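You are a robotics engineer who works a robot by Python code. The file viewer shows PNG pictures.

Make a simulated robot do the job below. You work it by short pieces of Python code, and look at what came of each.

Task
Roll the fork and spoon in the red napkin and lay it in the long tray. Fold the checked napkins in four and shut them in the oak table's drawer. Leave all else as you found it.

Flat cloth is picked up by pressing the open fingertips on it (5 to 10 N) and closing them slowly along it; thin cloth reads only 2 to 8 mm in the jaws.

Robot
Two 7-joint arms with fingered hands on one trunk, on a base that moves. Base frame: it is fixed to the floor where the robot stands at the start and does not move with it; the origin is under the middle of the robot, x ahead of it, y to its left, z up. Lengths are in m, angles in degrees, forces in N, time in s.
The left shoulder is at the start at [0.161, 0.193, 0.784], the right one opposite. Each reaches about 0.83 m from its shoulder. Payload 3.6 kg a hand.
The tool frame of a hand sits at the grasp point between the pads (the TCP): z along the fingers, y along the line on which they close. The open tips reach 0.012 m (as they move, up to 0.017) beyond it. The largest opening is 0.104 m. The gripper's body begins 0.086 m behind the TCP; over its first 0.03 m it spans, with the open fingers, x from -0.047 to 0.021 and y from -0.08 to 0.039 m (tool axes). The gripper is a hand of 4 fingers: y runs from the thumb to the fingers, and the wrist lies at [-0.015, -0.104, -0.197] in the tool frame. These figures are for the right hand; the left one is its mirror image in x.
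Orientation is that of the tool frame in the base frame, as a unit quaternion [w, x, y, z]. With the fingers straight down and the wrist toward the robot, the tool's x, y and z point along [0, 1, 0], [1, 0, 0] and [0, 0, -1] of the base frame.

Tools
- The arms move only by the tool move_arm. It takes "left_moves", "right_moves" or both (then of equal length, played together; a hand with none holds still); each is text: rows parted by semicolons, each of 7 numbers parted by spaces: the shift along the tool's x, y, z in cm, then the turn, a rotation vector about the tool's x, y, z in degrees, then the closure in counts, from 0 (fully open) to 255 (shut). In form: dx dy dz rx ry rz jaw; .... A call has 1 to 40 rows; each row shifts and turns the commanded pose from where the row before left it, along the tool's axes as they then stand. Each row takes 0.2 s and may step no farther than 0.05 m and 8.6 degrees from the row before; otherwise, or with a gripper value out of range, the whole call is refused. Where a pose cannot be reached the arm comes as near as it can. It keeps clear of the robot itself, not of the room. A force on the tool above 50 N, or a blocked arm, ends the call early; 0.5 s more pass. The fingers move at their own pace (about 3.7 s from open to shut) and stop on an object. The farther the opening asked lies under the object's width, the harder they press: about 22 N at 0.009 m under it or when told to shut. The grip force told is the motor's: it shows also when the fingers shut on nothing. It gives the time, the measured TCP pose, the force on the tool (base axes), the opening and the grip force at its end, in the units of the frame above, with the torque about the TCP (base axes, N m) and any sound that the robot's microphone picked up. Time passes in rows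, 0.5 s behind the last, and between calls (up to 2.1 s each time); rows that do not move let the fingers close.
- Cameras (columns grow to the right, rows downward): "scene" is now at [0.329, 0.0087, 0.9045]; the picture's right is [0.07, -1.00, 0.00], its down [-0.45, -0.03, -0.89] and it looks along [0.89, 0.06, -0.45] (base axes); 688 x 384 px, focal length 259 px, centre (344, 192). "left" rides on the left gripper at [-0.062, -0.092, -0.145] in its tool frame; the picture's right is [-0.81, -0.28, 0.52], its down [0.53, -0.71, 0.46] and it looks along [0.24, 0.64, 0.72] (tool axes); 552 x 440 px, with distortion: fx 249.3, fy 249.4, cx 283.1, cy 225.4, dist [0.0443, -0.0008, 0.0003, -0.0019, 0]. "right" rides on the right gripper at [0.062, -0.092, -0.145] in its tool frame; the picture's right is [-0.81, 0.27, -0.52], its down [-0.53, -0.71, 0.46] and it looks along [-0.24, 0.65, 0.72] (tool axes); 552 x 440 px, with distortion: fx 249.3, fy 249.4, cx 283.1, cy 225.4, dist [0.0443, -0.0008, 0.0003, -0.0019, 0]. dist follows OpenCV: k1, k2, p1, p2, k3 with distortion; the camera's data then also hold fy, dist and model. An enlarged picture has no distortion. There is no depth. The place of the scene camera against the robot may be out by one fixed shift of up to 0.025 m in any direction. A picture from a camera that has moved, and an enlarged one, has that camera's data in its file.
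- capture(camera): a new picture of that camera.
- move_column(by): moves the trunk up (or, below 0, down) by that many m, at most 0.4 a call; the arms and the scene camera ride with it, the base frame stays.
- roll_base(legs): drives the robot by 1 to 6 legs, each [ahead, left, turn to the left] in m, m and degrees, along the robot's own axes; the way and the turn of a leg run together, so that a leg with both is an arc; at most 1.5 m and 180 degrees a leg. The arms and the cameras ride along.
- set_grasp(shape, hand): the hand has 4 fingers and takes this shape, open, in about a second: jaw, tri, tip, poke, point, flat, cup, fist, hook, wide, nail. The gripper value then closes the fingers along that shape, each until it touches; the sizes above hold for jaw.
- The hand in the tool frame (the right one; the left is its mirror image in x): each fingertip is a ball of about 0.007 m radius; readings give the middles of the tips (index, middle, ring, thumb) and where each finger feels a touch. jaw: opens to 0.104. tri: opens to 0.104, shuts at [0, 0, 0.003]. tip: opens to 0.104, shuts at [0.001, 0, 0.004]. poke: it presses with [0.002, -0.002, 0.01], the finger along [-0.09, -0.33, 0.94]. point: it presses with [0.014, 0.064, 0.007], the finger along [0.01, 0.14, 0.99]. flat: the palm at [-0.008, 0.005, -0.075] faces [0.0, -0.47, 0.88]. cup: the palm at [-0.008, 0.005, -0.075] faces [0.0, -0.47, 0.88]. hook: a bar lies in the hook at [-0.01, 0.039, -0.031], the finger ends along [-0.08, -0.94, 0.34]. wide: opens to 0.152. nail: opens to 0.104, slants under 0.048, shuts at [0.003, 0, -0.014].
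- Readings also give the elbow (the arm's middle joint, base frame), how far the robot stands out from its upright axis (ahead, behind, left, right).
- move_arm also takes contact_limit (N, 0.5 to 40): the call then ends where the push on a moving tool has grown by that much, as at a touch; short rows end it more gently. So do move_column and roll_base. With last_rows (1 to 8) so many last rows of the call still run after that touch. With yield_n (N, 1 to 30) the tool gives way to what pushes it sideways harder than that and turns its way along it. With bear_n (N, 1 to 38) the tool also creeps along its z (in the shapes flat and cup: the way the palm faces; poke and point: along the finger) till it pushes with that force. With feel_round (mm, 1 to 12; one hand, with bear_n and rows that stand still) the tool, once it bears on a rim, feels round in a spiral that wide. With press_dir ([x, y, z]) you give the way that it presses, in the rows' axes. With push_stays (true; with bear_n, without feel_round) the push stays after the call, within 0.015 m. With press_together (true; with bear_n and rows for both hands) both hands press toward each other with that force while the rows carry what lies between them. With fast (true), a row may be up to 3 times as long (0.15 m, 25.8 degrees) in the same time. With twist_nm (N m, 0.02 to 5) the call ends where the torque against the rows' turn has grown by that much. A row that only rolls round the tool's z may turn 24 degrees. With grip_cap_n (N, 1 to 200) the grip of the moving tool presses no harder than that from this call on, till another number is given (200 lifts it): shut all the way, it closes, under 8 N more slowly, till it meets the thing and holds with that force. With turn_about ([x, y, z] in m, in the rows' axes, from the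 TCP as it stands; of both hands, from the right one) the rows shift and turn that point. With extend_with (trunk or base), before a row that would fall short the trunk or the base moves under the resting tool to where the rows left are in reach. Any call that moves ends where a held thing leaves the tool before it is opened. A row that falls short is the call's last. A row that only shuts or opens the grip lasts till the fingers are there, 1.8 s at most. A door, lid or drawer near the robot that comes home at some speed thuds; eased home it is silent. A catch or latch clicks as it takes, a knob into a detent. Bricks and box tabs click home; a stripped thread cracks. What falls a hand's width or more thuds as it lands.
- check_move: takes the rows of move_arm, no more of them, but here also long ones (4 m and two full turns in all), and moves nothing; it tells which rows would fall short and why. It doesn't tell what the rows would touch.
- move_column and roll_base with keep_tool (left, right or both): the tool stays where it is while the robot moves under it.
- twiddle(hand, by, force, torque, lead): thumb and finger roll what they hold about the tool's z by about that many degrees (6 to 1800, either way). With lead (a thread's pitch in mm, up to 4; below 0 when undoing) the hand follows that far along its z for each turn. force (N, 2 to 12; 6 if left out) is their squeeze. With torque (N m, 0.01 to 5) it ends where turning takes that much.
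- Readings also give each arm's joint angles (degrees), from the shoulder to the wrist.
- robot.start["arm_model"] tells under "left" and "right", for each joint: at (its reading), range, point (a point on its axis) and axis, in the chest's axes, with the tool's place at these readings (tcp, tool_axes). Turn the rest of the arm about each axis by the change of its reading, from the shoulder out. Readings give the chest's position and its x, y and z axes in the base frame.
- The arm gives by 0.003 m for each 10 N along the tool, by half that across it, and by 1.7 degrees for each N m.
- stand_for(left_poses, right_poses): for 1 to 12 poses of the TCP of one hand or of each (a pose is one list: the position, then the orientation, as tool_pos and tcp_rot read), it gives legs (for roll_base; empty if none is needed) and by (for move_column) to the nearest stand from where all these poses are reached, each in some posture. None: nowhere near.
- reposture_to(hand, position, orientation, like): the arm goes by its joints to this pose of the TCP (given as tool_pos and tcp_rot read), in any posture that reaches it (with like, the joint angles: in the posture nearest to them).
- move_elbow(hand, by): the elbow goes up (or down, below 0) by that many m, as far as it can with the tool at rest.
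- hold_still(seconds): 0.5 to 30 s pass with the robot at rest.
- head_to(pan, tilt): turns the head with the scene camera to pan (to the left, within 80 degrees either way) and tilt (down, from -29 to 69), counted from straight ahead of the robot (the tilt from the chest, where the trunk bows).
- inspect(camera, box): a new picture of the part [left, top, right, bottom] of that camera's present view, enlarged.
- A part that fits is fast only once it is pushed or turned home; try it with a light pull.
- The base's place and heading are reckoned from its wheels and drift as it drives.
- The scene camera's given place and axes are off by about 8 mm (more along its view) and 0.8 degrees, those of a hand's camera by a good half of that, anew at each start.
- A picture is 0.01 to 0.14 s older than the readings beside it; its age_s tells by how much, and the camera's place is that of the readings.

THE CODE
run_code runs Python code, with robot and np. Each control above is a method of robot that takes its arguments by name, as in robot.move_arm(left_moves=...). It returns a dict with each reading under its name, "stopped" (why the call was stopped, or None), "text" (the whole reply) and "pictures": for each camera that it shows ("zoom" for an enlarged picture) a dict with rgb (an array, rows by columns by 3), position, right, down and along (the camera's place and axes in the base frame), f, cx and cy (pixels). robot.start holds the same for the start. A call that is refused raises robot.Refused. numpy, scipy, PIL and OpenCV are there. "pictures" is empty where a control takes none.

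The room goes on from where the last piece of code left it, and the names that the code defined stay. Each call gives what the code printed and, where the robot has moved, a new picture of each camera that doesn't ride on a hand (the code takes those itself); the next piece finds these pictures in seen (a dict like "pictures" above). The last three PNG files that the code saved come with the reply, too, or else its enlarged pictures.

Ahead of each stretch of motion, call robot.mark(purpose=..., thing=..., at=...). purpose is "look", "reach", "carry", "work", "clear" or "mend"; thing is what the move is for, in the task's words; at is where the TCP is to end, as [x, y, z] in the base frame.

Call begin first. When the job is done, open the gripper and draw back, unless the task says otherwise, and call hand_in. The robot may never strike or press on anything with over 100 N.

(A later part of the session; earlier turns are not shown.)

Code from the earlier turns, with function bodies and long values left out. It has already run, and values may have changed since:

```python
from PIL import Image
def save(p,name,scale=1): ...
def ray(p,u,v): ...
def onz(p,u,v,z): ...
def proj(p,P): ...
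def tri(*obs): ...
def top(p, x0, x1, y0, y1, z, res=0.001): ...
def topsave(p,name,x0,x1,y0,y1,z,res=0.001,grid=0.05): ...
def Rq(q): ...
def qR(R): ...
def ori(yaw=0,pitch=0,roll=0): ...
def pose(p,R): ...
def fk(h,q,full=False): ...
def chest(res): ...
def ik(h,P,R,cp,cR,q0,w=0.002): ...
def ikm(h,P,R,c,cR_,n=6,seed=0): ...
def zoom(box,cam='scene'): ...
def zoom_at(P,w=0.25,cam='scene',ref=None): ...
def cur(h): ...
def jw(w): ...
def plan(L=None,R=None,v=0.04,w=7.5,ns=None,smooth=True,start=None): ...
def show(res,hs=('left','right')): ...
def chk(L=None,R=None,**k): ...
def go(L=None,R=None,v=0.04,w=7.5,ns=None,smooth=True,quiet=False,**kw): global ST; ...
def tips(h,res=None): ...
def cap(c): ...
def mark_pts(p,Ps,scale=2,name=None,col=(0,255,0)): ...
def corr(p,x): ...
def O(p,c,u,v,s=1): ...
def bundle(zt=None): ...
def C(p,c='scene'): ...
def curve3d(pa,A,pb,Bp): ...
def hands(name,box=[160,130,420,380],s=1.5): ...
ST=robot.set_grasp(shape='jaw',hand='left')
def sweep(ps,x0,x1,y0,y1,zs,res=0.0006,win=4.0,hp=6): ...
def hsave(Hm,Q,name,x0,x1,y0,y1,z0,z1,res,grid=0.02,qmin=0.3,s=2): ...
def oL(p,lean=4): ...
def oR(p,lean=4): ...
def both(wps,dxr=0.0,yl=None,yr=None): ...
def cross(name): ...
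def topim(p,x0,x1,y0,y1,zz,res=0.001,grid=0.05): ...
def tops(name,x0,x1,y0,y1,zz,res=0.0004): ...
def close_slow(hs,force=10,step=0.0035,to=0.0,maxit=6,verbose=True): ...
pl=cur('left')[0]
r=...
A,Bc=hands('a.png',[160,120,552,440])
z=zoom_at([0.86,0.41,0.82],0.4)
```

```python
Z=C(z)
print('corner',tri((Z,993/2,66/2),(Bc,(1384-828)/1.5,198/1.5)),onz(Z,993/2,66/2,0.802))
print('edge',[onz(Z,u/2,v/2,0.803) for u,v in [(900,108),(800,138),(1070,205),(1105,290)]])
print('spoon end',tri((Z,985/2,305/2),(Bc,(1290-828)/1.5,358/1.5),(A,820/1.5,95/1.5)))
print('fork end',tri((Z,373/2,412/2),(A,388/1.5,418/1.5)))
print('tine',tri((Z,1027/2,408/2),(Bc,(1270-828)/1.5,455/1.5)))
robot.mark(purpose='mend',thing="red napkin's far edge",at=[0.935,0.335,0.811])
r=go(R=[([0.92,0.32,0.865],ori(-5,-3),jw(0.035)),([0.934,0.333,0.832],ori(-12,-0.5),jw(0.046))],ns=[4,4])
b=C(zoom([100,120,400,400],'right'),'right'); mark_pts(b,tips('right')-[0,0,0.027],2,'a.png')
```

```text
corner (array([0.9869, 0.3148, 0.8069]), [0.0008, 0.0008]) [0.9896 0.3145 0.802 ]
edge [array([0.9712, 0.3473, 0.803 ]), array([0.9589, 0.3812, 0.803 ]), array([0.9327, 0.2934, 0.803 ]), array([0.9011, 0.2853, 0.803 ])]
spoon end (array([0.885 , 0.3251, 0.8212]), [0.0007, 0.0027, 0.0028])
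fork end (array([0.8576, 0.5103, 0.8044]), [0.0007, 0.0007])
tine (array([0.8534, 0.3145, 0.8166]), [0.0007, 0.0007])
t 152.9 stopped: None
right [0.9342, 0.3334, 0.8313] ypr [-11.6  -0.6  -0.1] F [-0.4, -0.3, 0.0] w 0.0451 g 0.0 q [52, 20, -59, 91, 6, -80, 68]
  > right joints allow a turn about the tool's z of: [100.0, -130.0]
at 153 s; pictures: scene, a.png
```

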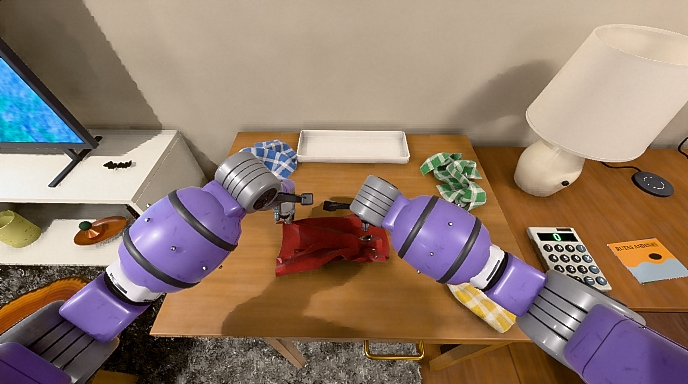

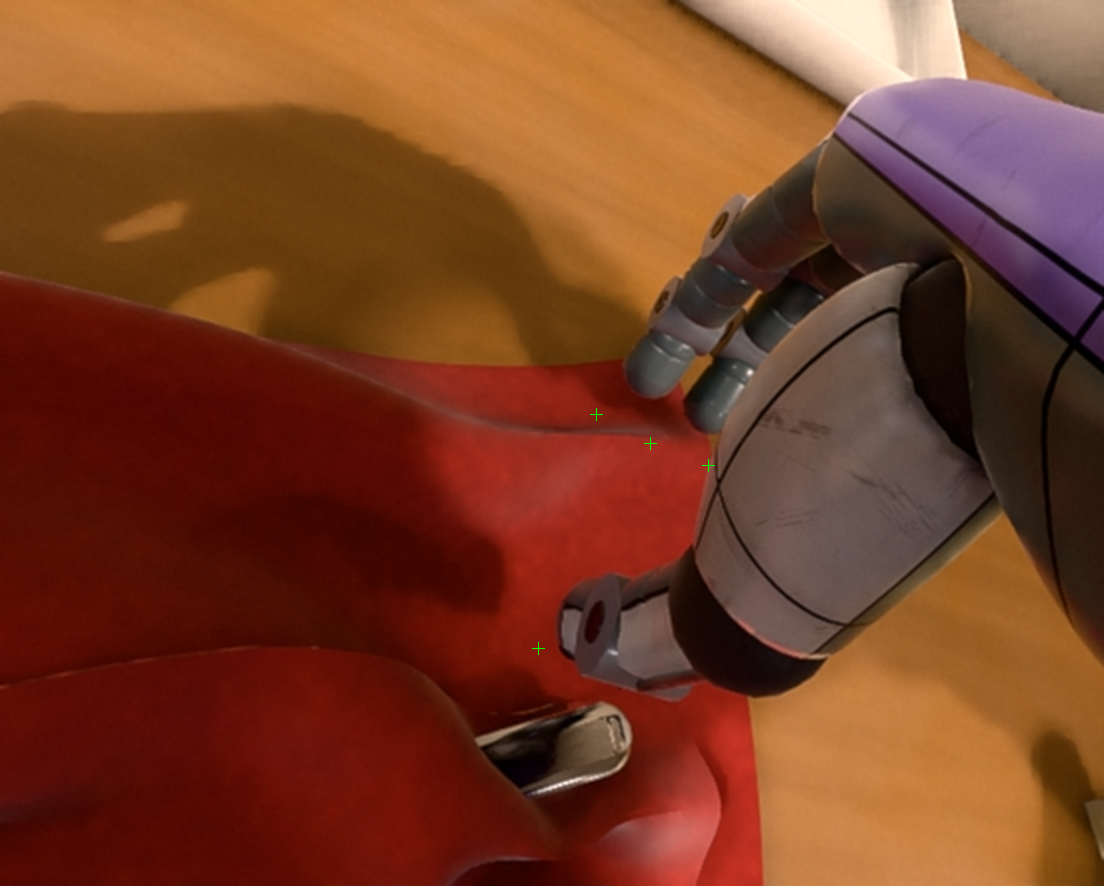

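```python
def pinch(hs,force=10):
    m={('L' if h=='left' else 'R'):[(None,None)] for h in hs}
    r=go(**m,ns=[4],bear_n=force,grip_cap_n=200,quiet=True)
    r=close_slow(hs,force,to=0.012,verbose=False)
    m={('L' if h=='left' else 'R'):[(None,None,255),(None,None)] for h in hs}
    r=go(**m,ns=[1,2],bear_n=force,smooth=False)
    for h in hs: print(ST[h+'_fingertips'])
    return r
robot.mark(purpose='work',thing="red napkin: pinch its far edge",at=[0.942,0.335,0.811])
r=go(R=[([0.942,0.335,0.8165],ori(-10,-0.5),jw(0.047))],ns=[3],quiet=True)
r=pinch(['right'])
pr=cur('right')[0]
r=go(R=[(pr+[0,0,0.008],None),(pr+[-0.006,-0.004,0.028],ori(-5,-1))],ns=[3,3])
A,Bc=hands('a.png',[160,120,552,440])
```

```text
t 159.9 stopped: None
right [0.9438, 0.3367, 0.811] ypr [-10.2  -0.1   0.2] F [1.4, 1.2, 11.7] w 0.0041 g 22.2 q [52, 18, -60, 86, 5, -74, 67]
  > left_mean force: [0.23, -0.21, 0.1]
  > right_mean force: [0.81, -0.6, 9.54]
  > right_touch: [[0.0096, 0.0084, 0.0112], -, -, -]
  > right joints allow a turn about the tool's z of: [90.0, -120.0]
[[0.0064, 0.0076, 0.0024], [-0.0114, 0.007, 0.0032], [-0.0285, 0.0054, 0.0006], [-0.0013, -0.0025, 0.0002]]
t 161.7 stopped: None
right [0.9364, 0.3304, 0.8337] ypr [-5.1 -1.2 -0.5] F [-0.3, -0.2, -0.1] w 0.0003 g 22.3 q [52, 22, -59, 92, 10, -76, 62]
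  > right joints allow a turn about the tool's z of: [100.0, -120.0]
at 162 s; pictures: scene, a.png
```

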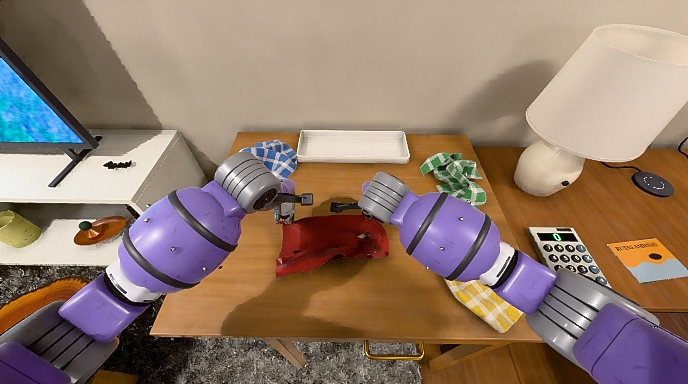

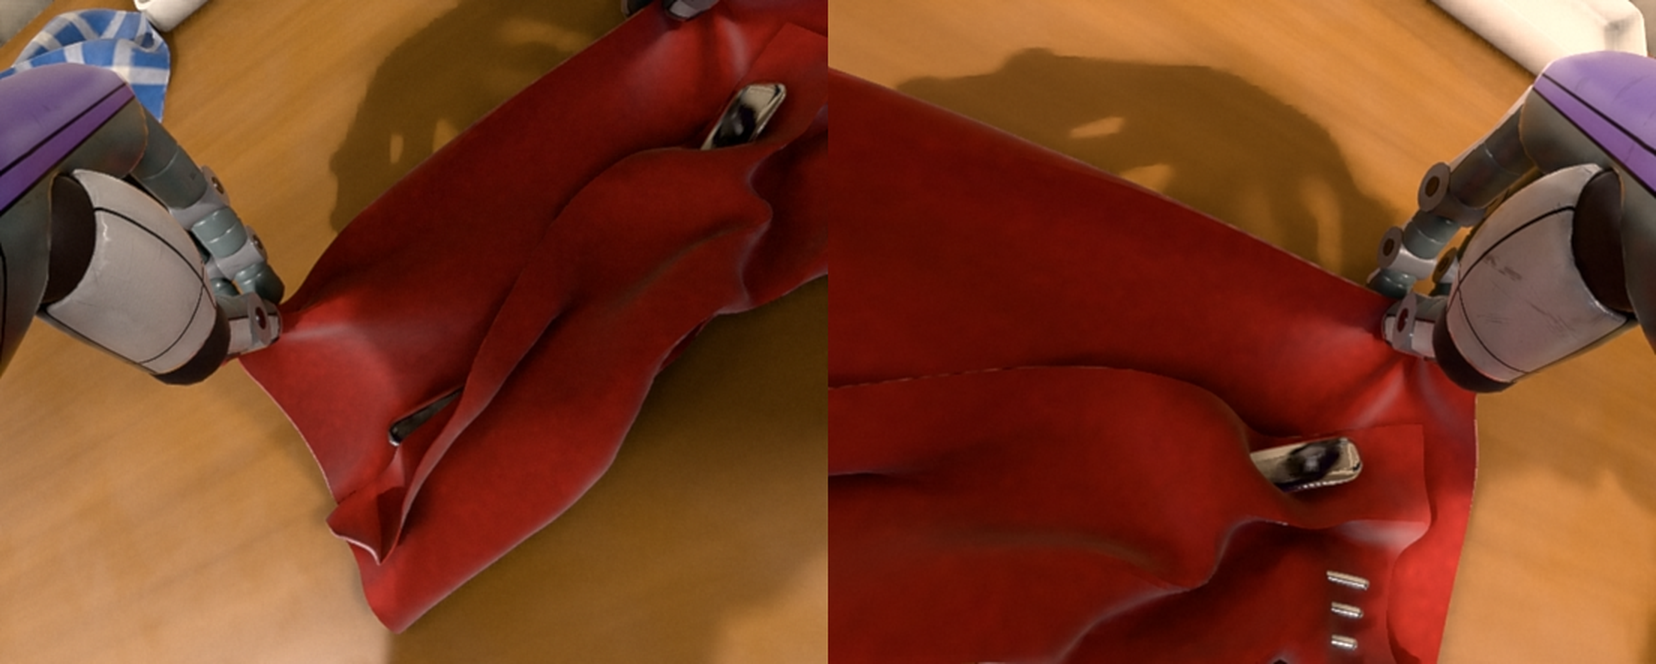

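```python
robot.mark(purpose='work',thing="red napkin: lift the far edge to gather the fork and spoon",at=[0.893,0.322,0.885])
r=go(R=[([0.915,0.326,0.86],ori(-2,-4)),([0.893,0.322,0.885],ori(0,-8))],ns=[5,5])
A,Bc=hands('a.png',[160,120,552,440])
z=zoom_at([0.85,0.41,0.83],0.4); save(z,'b.png',2)
```

```text
t 164.2 stopped: None
right [0.8935, 0.3218, 0.8851] ypr [-0.  -8.1 -0.2] F [-0.4, -0.1, -0.3] w 0.0003 g 21.8 q [54, 27, -56, 105, 22, -87, 57]
  > right joints allow a turn about the tool's z of: [140.0, -150.0]
at 164 s; pictures: scene, a.png, b.png
```

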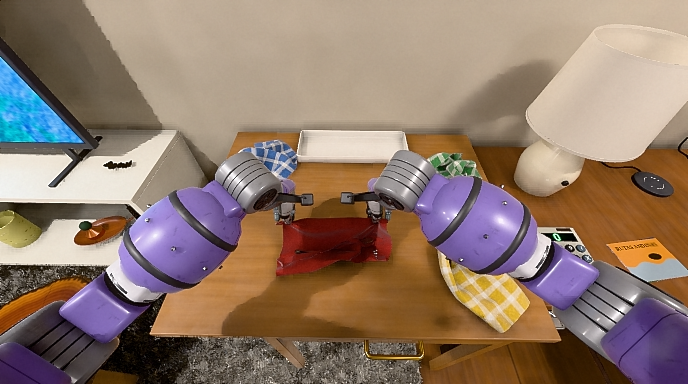

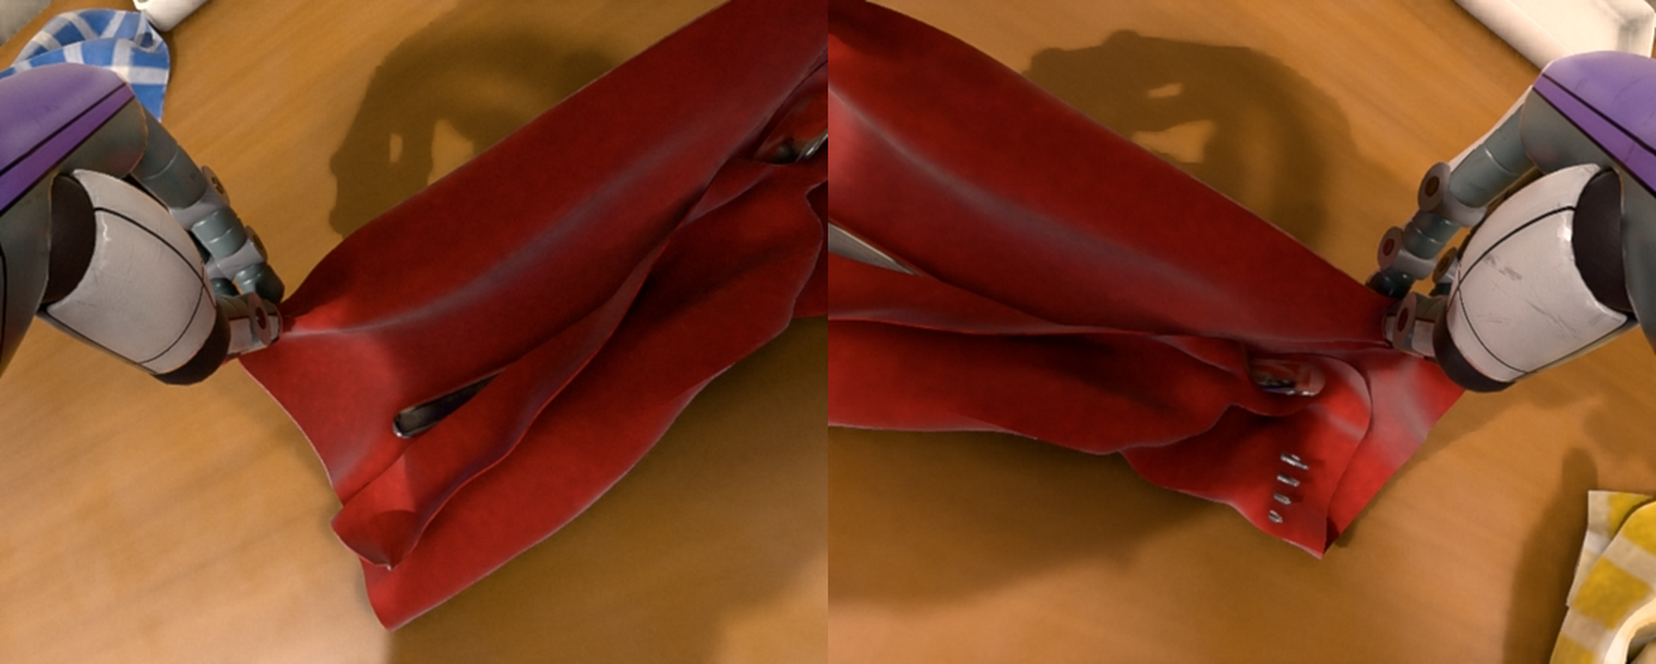

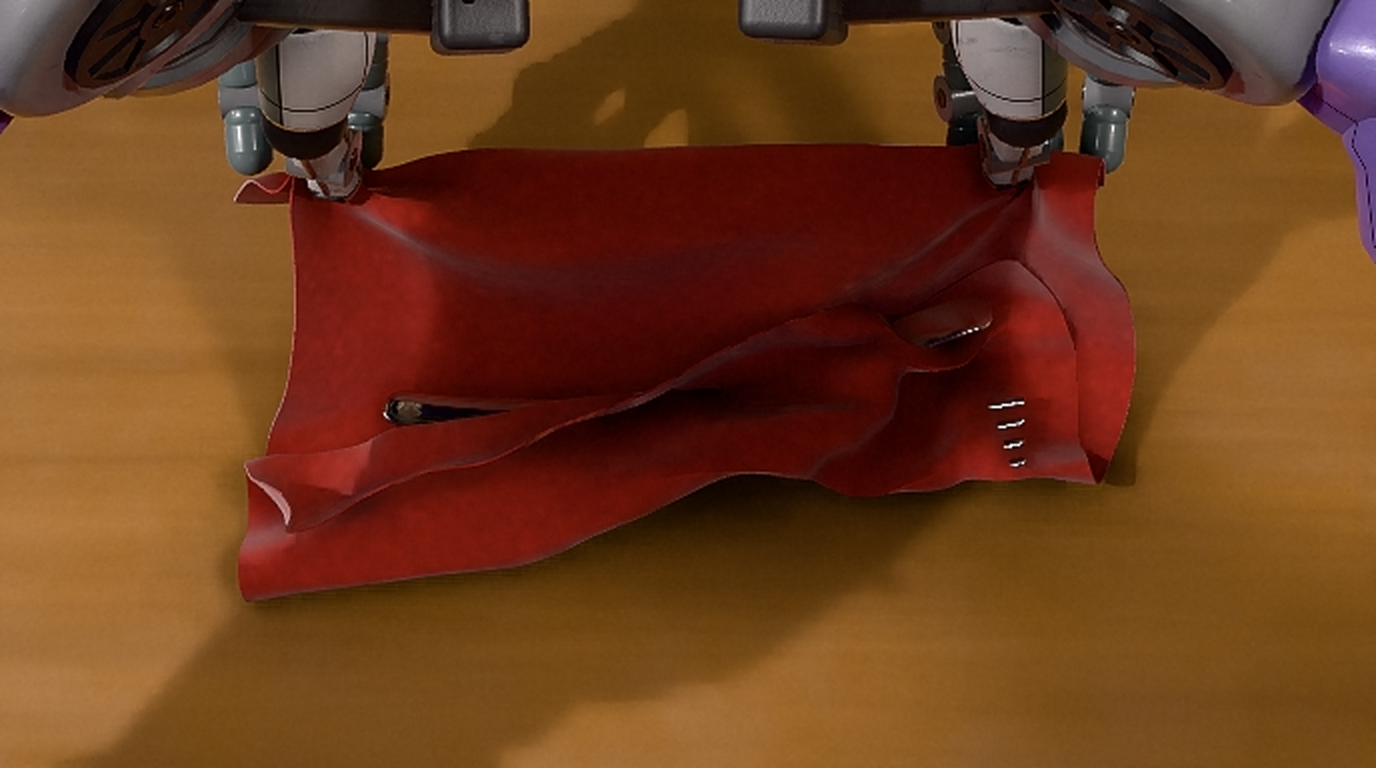

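```python
r=go(L=[([0.868,0.516,0.915],ori(0,-8))],R=[([0.868,0.322,0.915],ori(0,-8))],ns=[8])
A,Bc=hands('a.png',[160,120,552,440])
z=zoom_at([0.84,0.41,0.84],0.4); save(z,'b.png',2)
```

```text
t 166.3 stopped: None
left [0.8679, 0.5156, 0.9151] ypr [ 0.1 -8.3  0. ] F [0.1, 0.2, 0.0] w 0.0038 g 22.1 q [44, 32, -40, 117, 23, -93, 46]
right [0.8676, 0.3216, 0.9143] ypr [-0.1 -8.   0.4] F [0.0, -0.2, -0.3] w 0.0003 g 22.0 q [54, 29, -55, 114, 23, -94, 59]
  > left joints allow a turn about the tool's z of: [220.0, -30.0]
  > right joints allow a turn about the tool's z of: [30.0, -220.0]
at 166 s; pictures: scene, a.png, b.png
```

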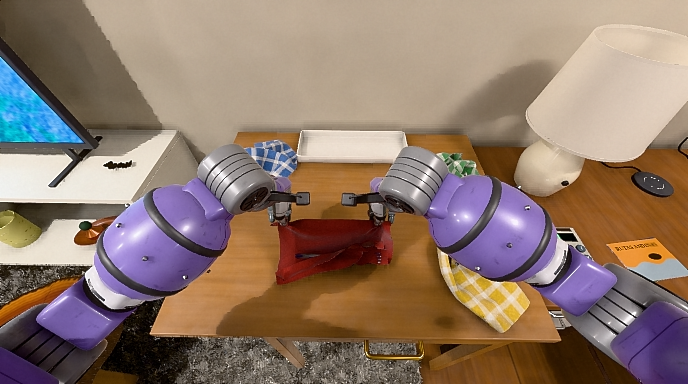

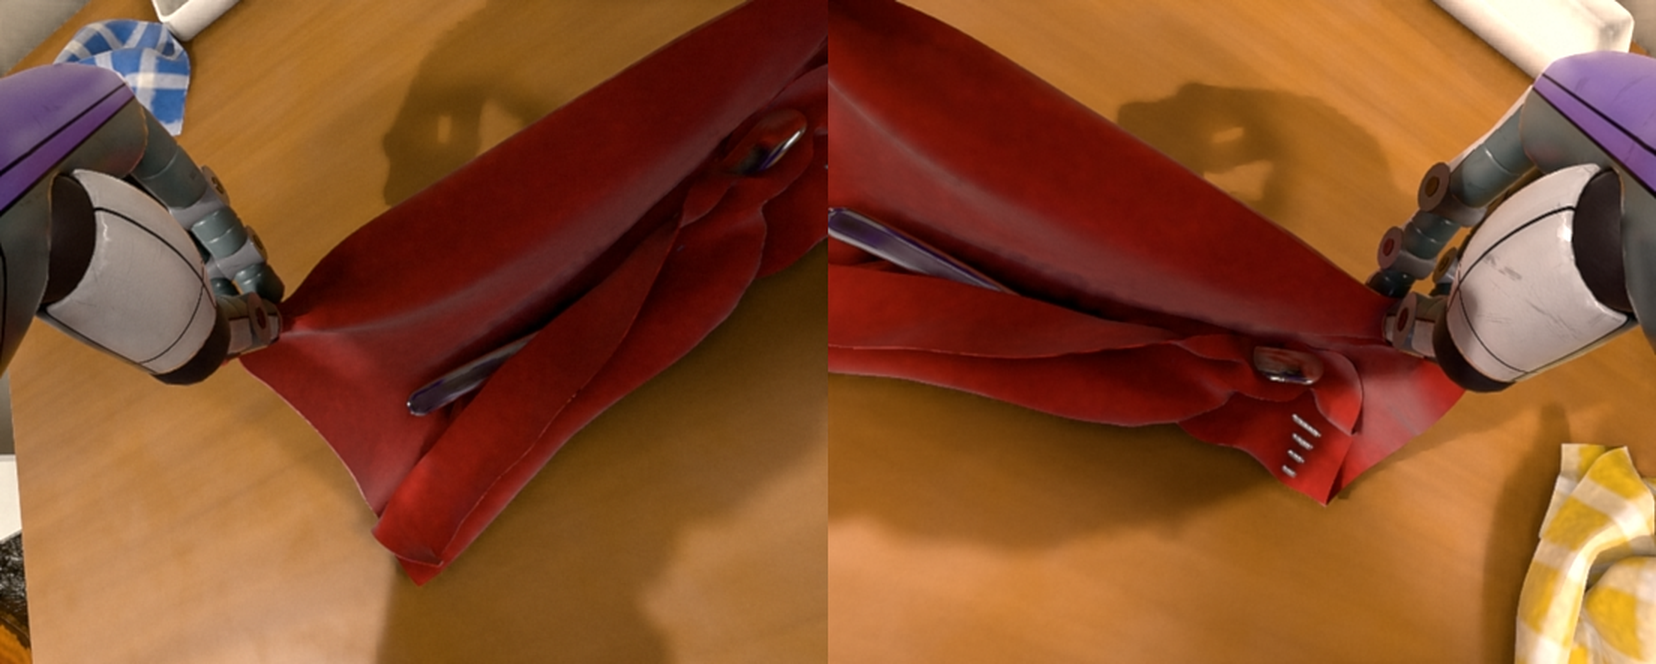

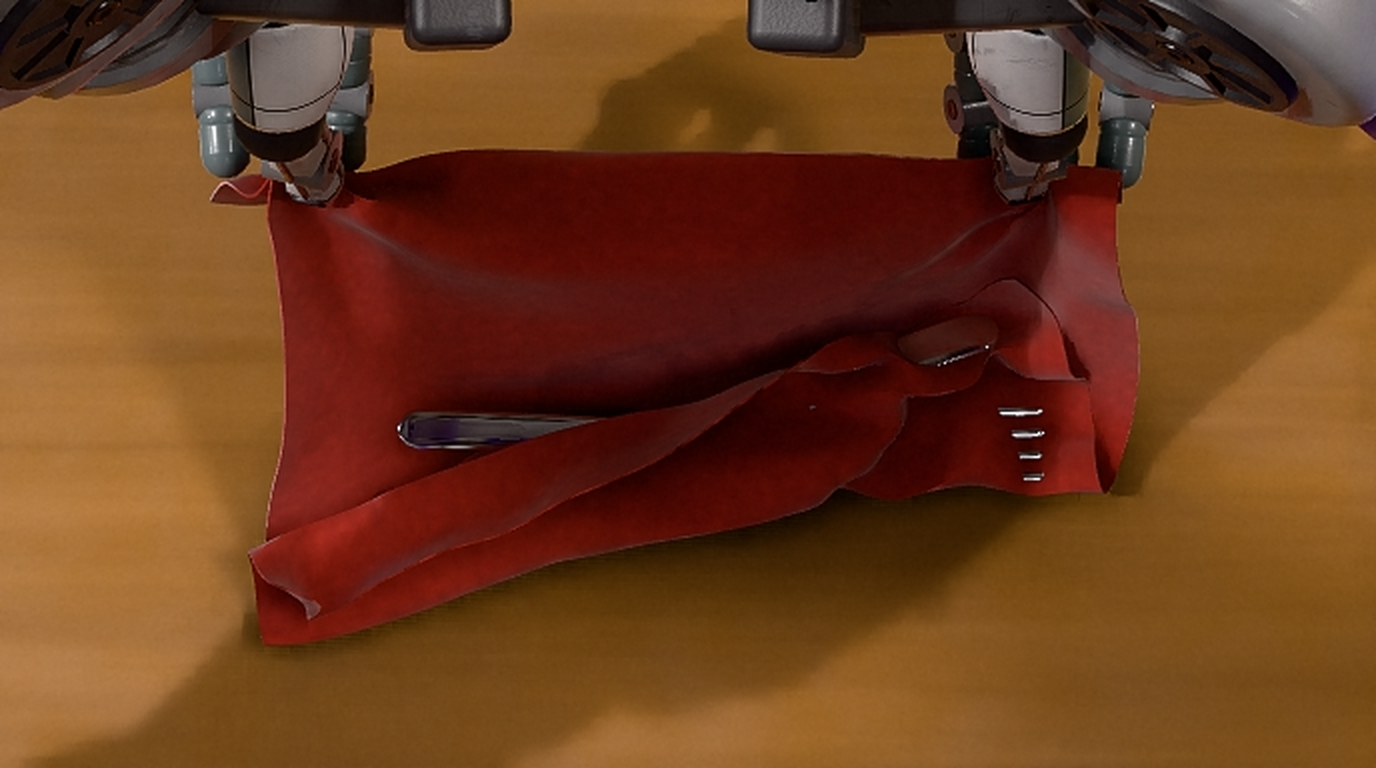

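```python
r=go(L=[([0.845,0.516,0.945],ori(0,-8))],R=[([0.845,0.322,0.945],ori(0,-8))],ns=[8])
A,Bc=hands('a.png',[160,120,552,440])
z=zoom_at([0.82,0.41,0.85],0.42); save(z,'b.png',2)
```

```text
t 168.5 stopped: None
left [0.845, 0.5168, 0.9454] ypr [-0.3 -8.3 -0. ] F [0.2, 0.0, 0.1] w 0.0038 g 21.9 q [44, 34, -38, 124, 25, -100, 48]
right [0.8453, 0.3225, 0.9453] ypr [-0.  -8.  -0.1] F [-0.1, -0.1, -0.7] w 0.0003 g 22.0 q [54, 29, -54, 121, 25, -101, 60]
  > left joints allow a turn about the tool's z of: [230.0, -100.0]
  > right joints allow a turn about the tool's z of: [20.0, -230.0]
at 169 s; pictures: scene, a.png, b.png
```

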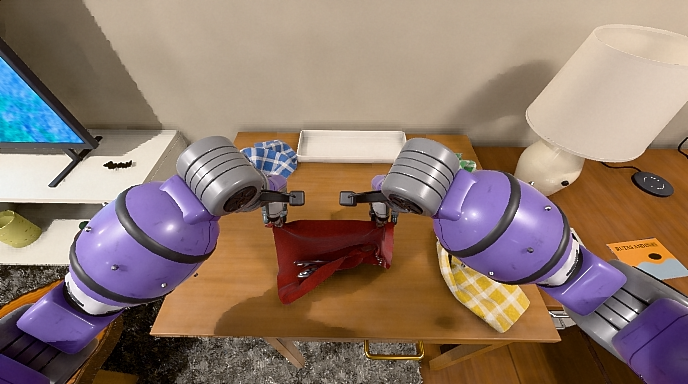

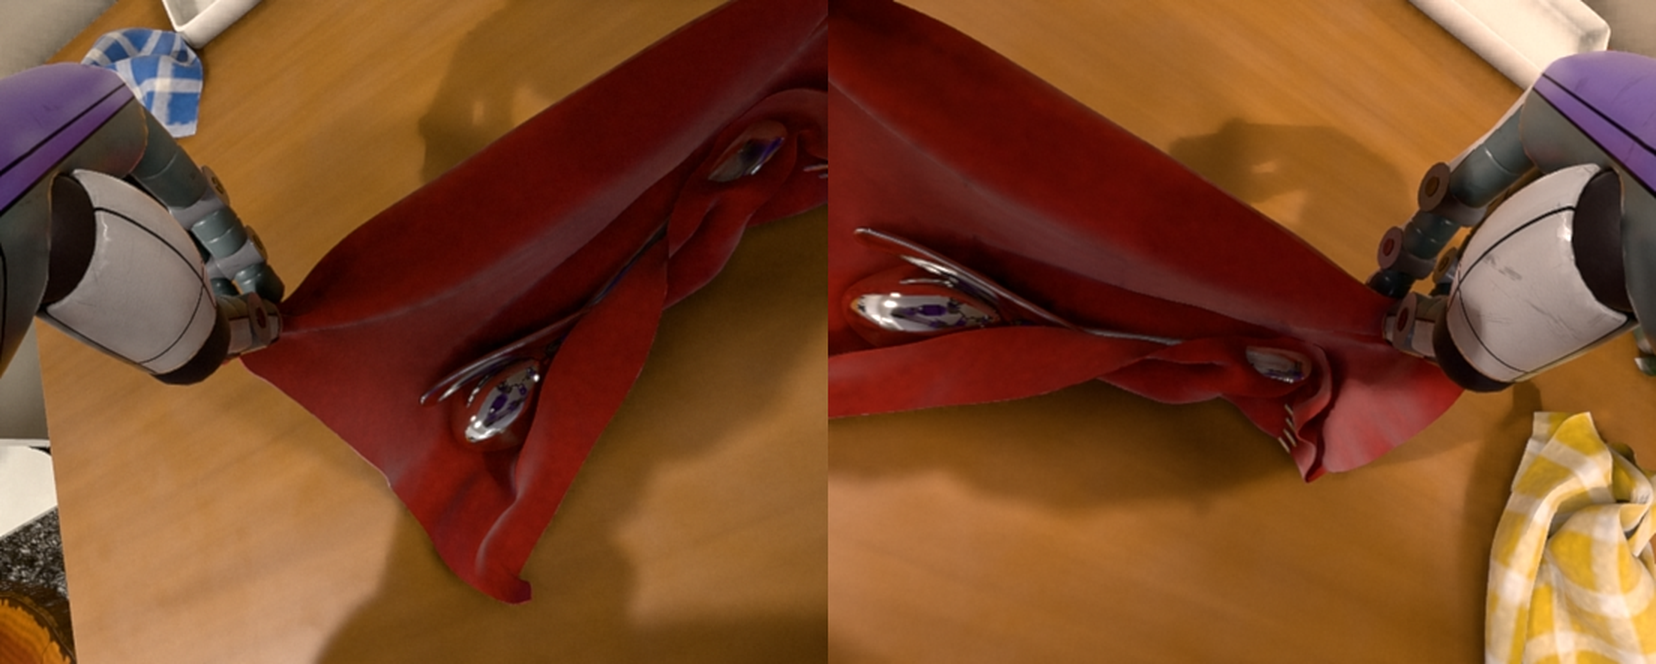

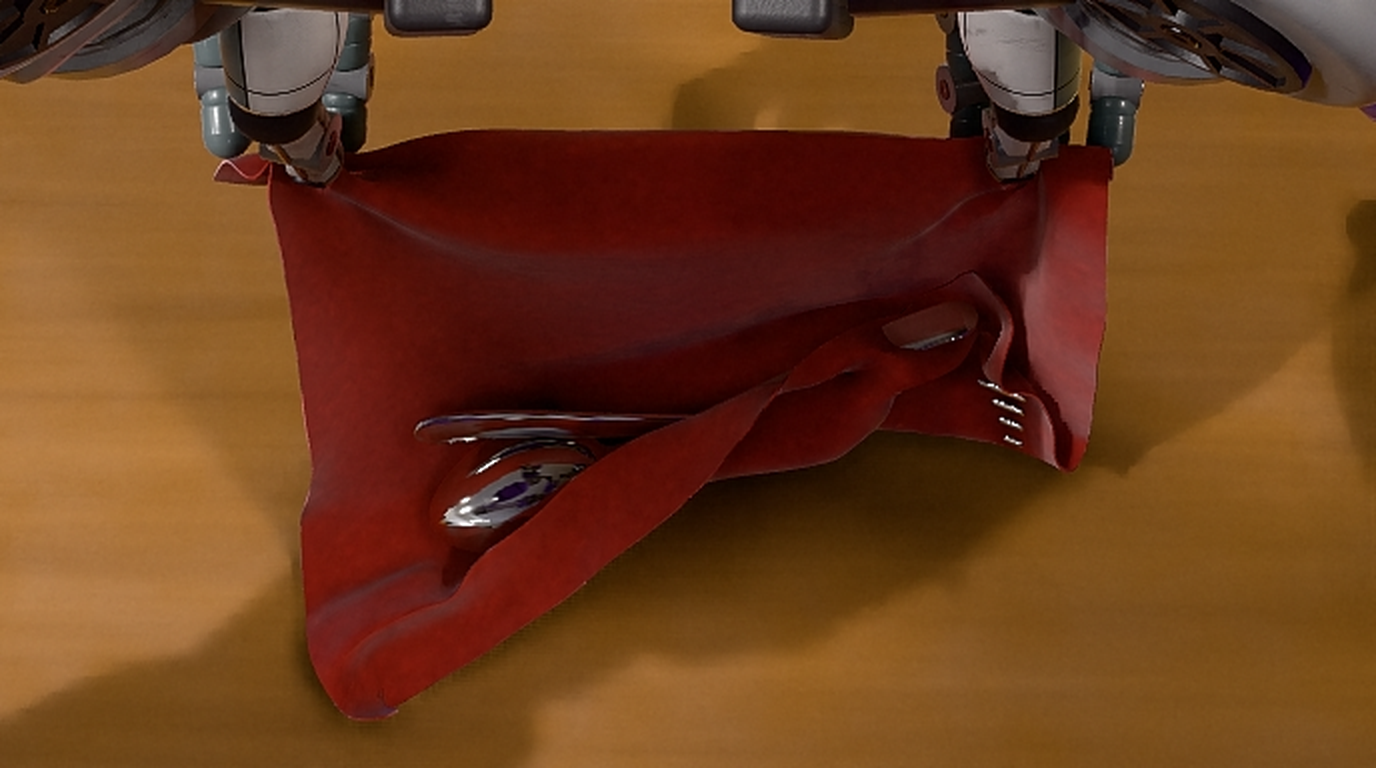

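```python
robot.mark(purpose='mend',thing="red napkin: lay the far part flat again",at=[0.965,0.318,0.828])
r=go(L=[([0.895,0.517,0.915],ori(0,-5)),([0.94,0.518,0.868],ori(0,0)),([0.965,0.519,0.826],ori(0,0))],R=[([0.895,0.321,0.915],ori(0,-5)),([0.94,0.319,0.868],ori(0,0)),([0.965,0.318,0.828],ori(0,0))],ns=[4,4,4])
z=zoom_at([0.85,0.41,0.81],0.48); save(z,'b.png',2)
A,Bc=hands('a.png',[160,120,552,440])
```

```text
t 172.3 stopped: None
left [0.965, 0.5189, 0.8268] ypr [-0.   0.1  0.2] F [0.0, -0.6, 0.6] w 0.0038 g 21.5 q [46, 25, -43, 89, 13, -66, 42]
right [0.9643, 0.3186, 0.8281] ypr [-0.  -0.1 -0.1] F [-0.3, 0.3, -0.4] w 0.0003 g 22.0 q [54, 22, -58, 86, 13, -68, 55]
  > left joints allow a turn about the tool's z of: [100.0, -110.0]
  > right joints allow a turn about the tool's z of: [90.0, -100.0]
at 172 s; pictures: scene, b.png, a.png
```

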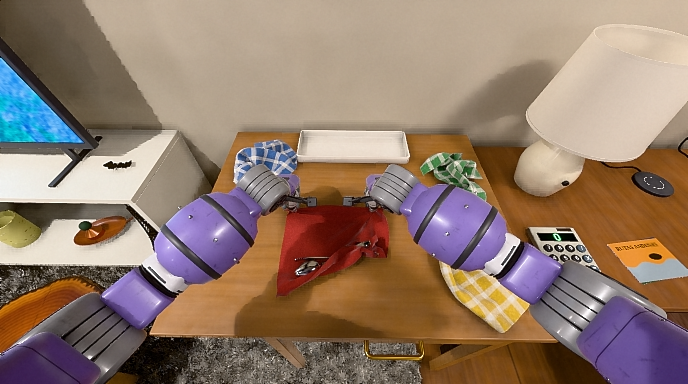

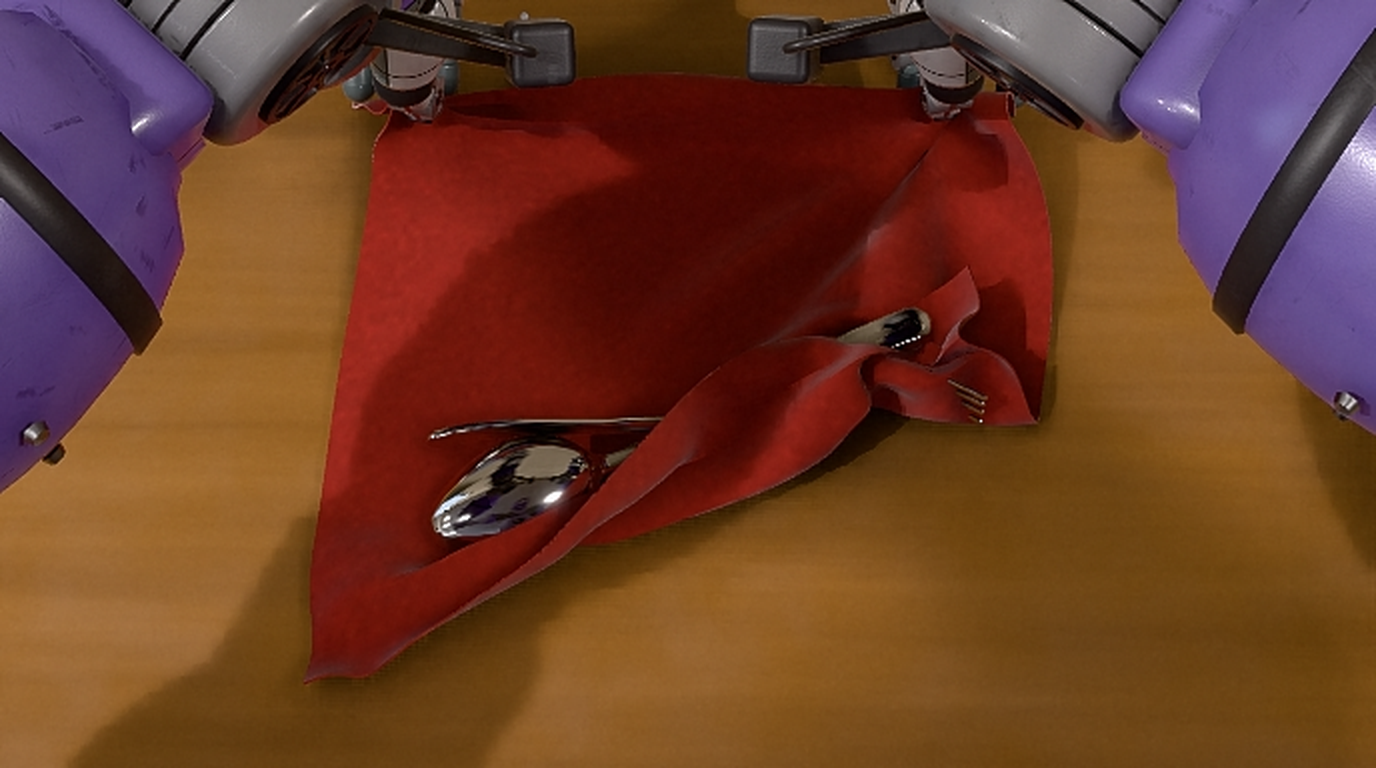

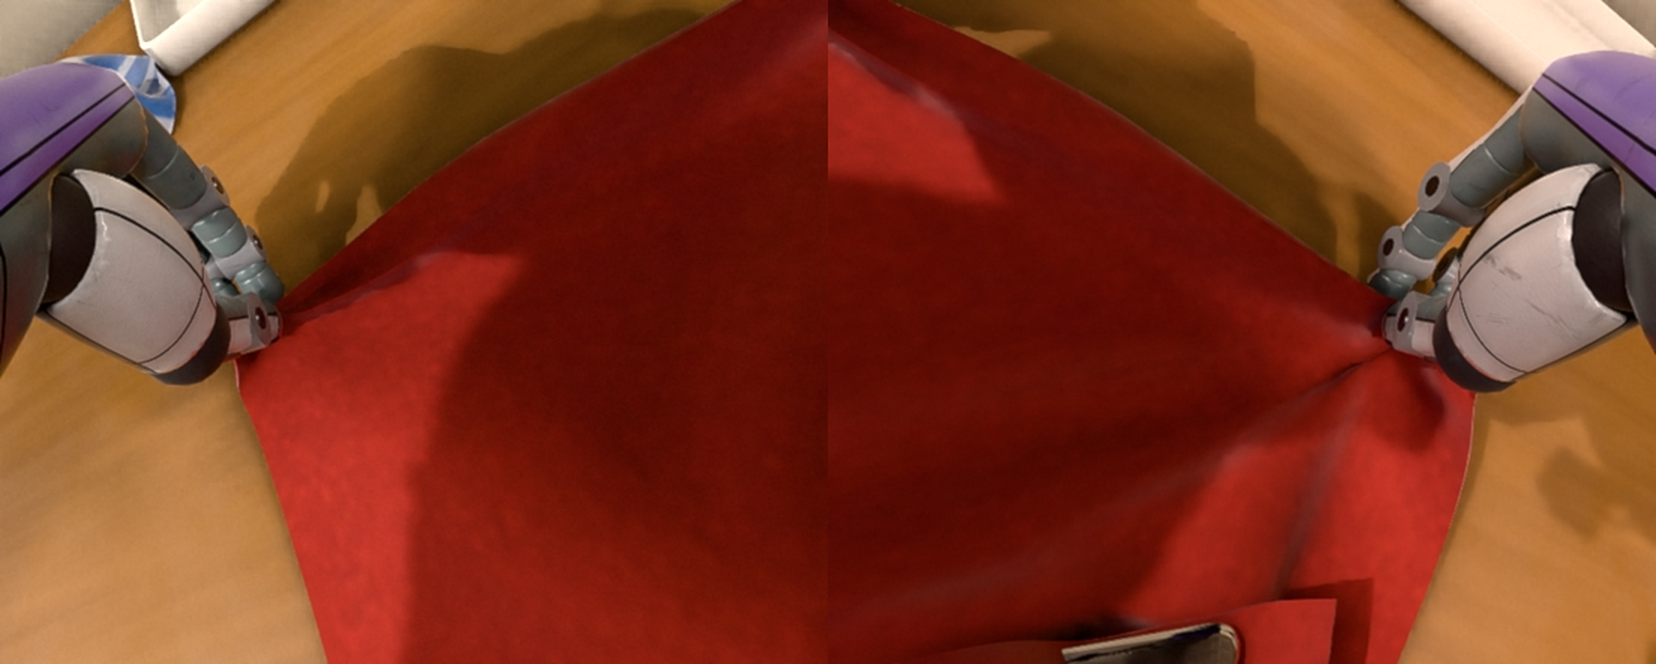

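```python
z=zoom_at([0.785,0.485,0.81],0.22); save(z,'a.png',2); Z=C(z)
z2=zoom_at([0.84,0.36,0.82],0.22); save(z2,'b.png',2)
Image.fromarray(topim(C(zoom_at([0.83,0.41,0.81],0.5)),0.72,1.0,0.25,0.58,0.808,0.0004,0.02)).save('c.png')
```

```text
at 172 s; pictures: a.png, b.png, c.png
```

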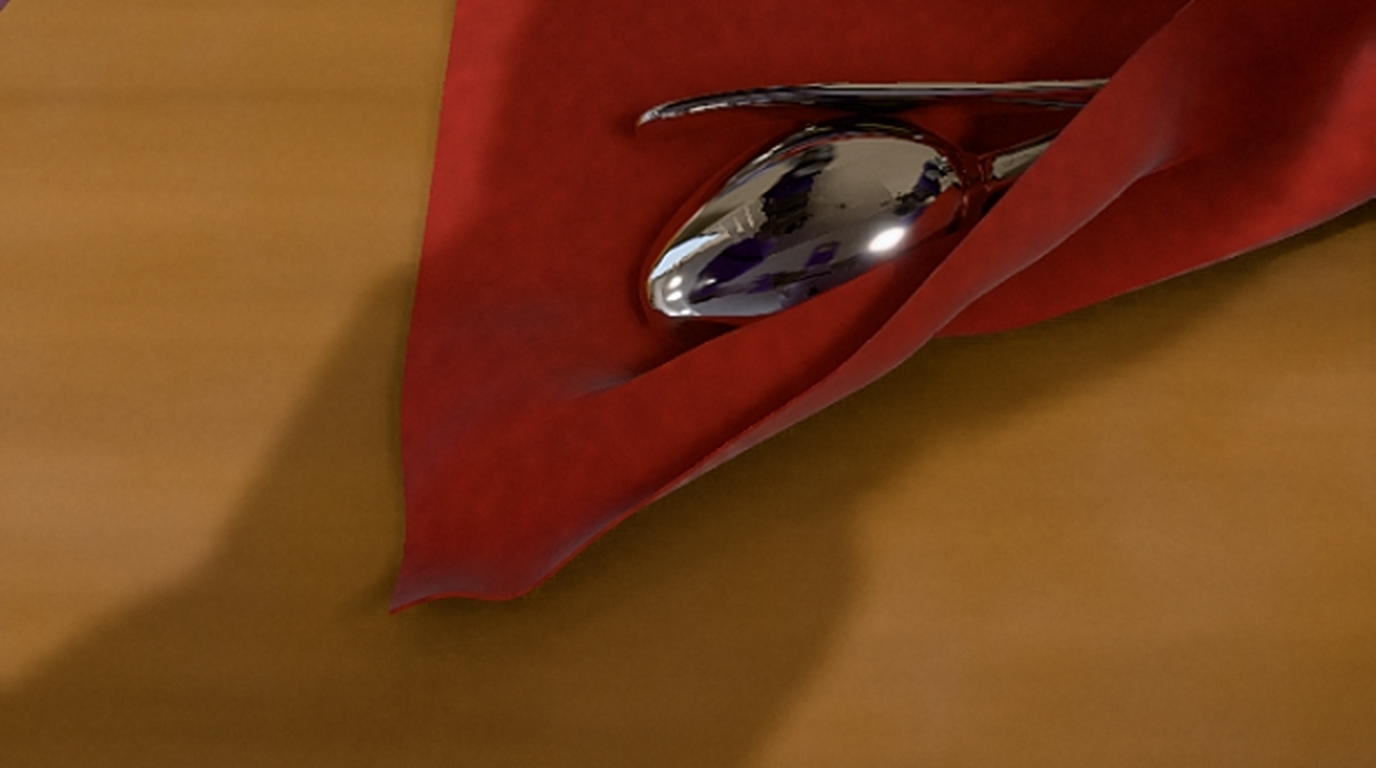

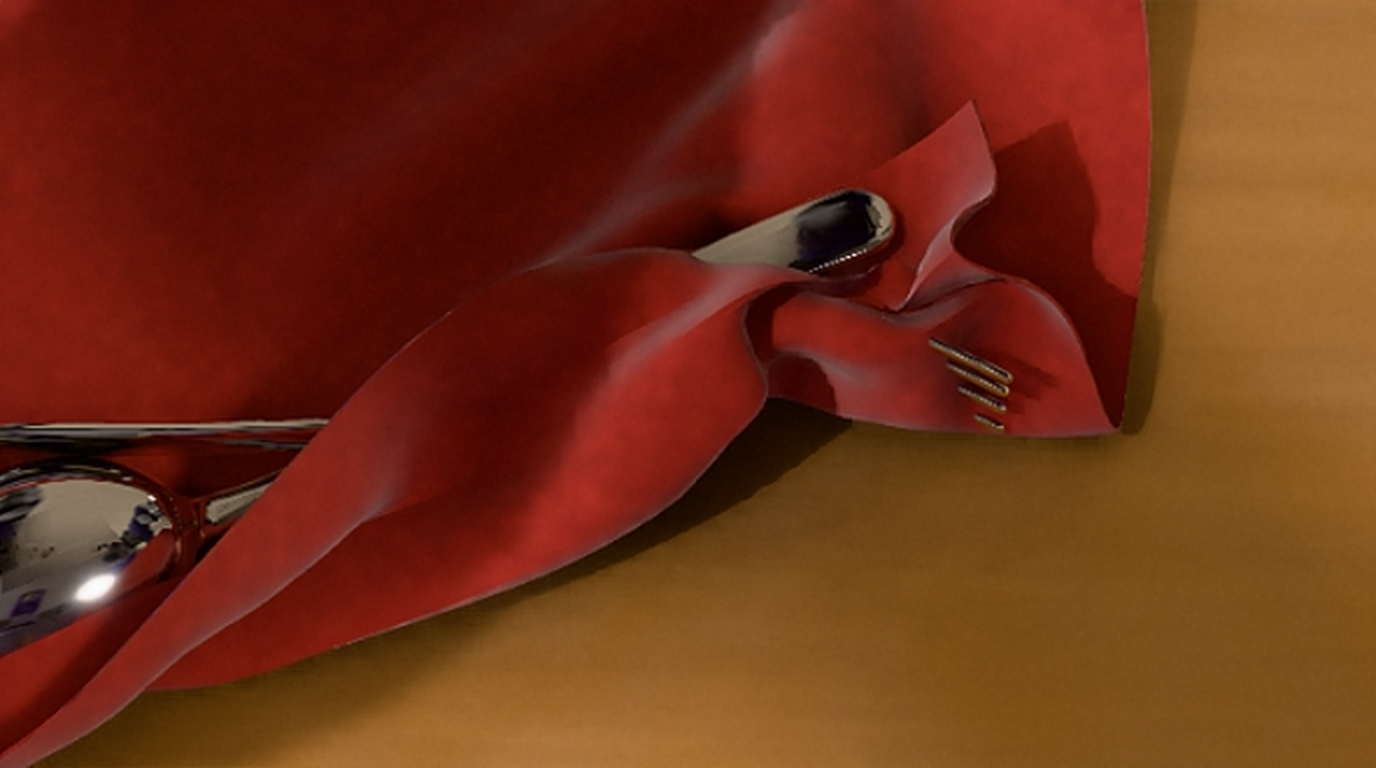

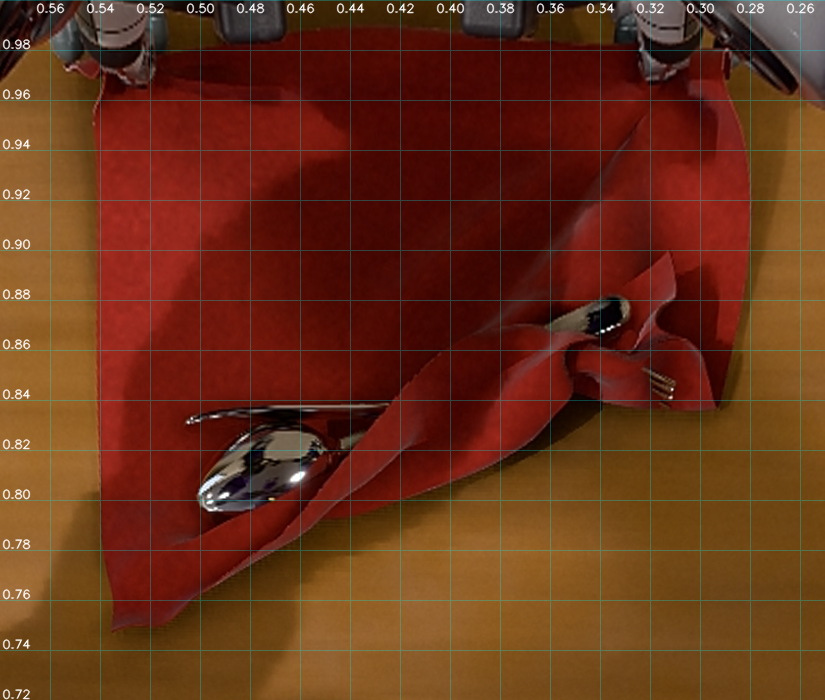

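```python
robot.mark(purpose='mend',thing="red napkin: loose flap behind the spoon's bowl",at=[0.762,0.508,0.86])
r=go(L=[([0.966,0.519,0.822],None),([0.966,0.519,0.826],None,jw(0.02)),([0.955,0.519,0.86],None,jw(0.03)),([0.80,0.51,0.885],ori(15,0),jw(0.036)),([0.765,0.507,0.868],ori(22,0),jw(0.036))],ns=[1,3,2,5,3])
a=zoom([200,160,480,420],'left'); save(a,'a.png',2); A=C(a,'left')
b=zoom([0,150,260,440],'right'); save(b,'b.png',1.5)
mark_pts(Z,tips('left'),2,'c.png')
```

```text
t 175.7 stopped: None
left [0.7655, 0.5067, 0.8678] ypr [21.9  0.3 -0.5] F [0.1, 0.1, 0.6] w 0.0358 g 0.1 q [22, 29, -47, 131, -12, -100, 71]
  > left joints allow a turn about the tool's z of: [310.0, -40.0]
at 176 s; pictures: scene, a.png, b.png, c.png
```

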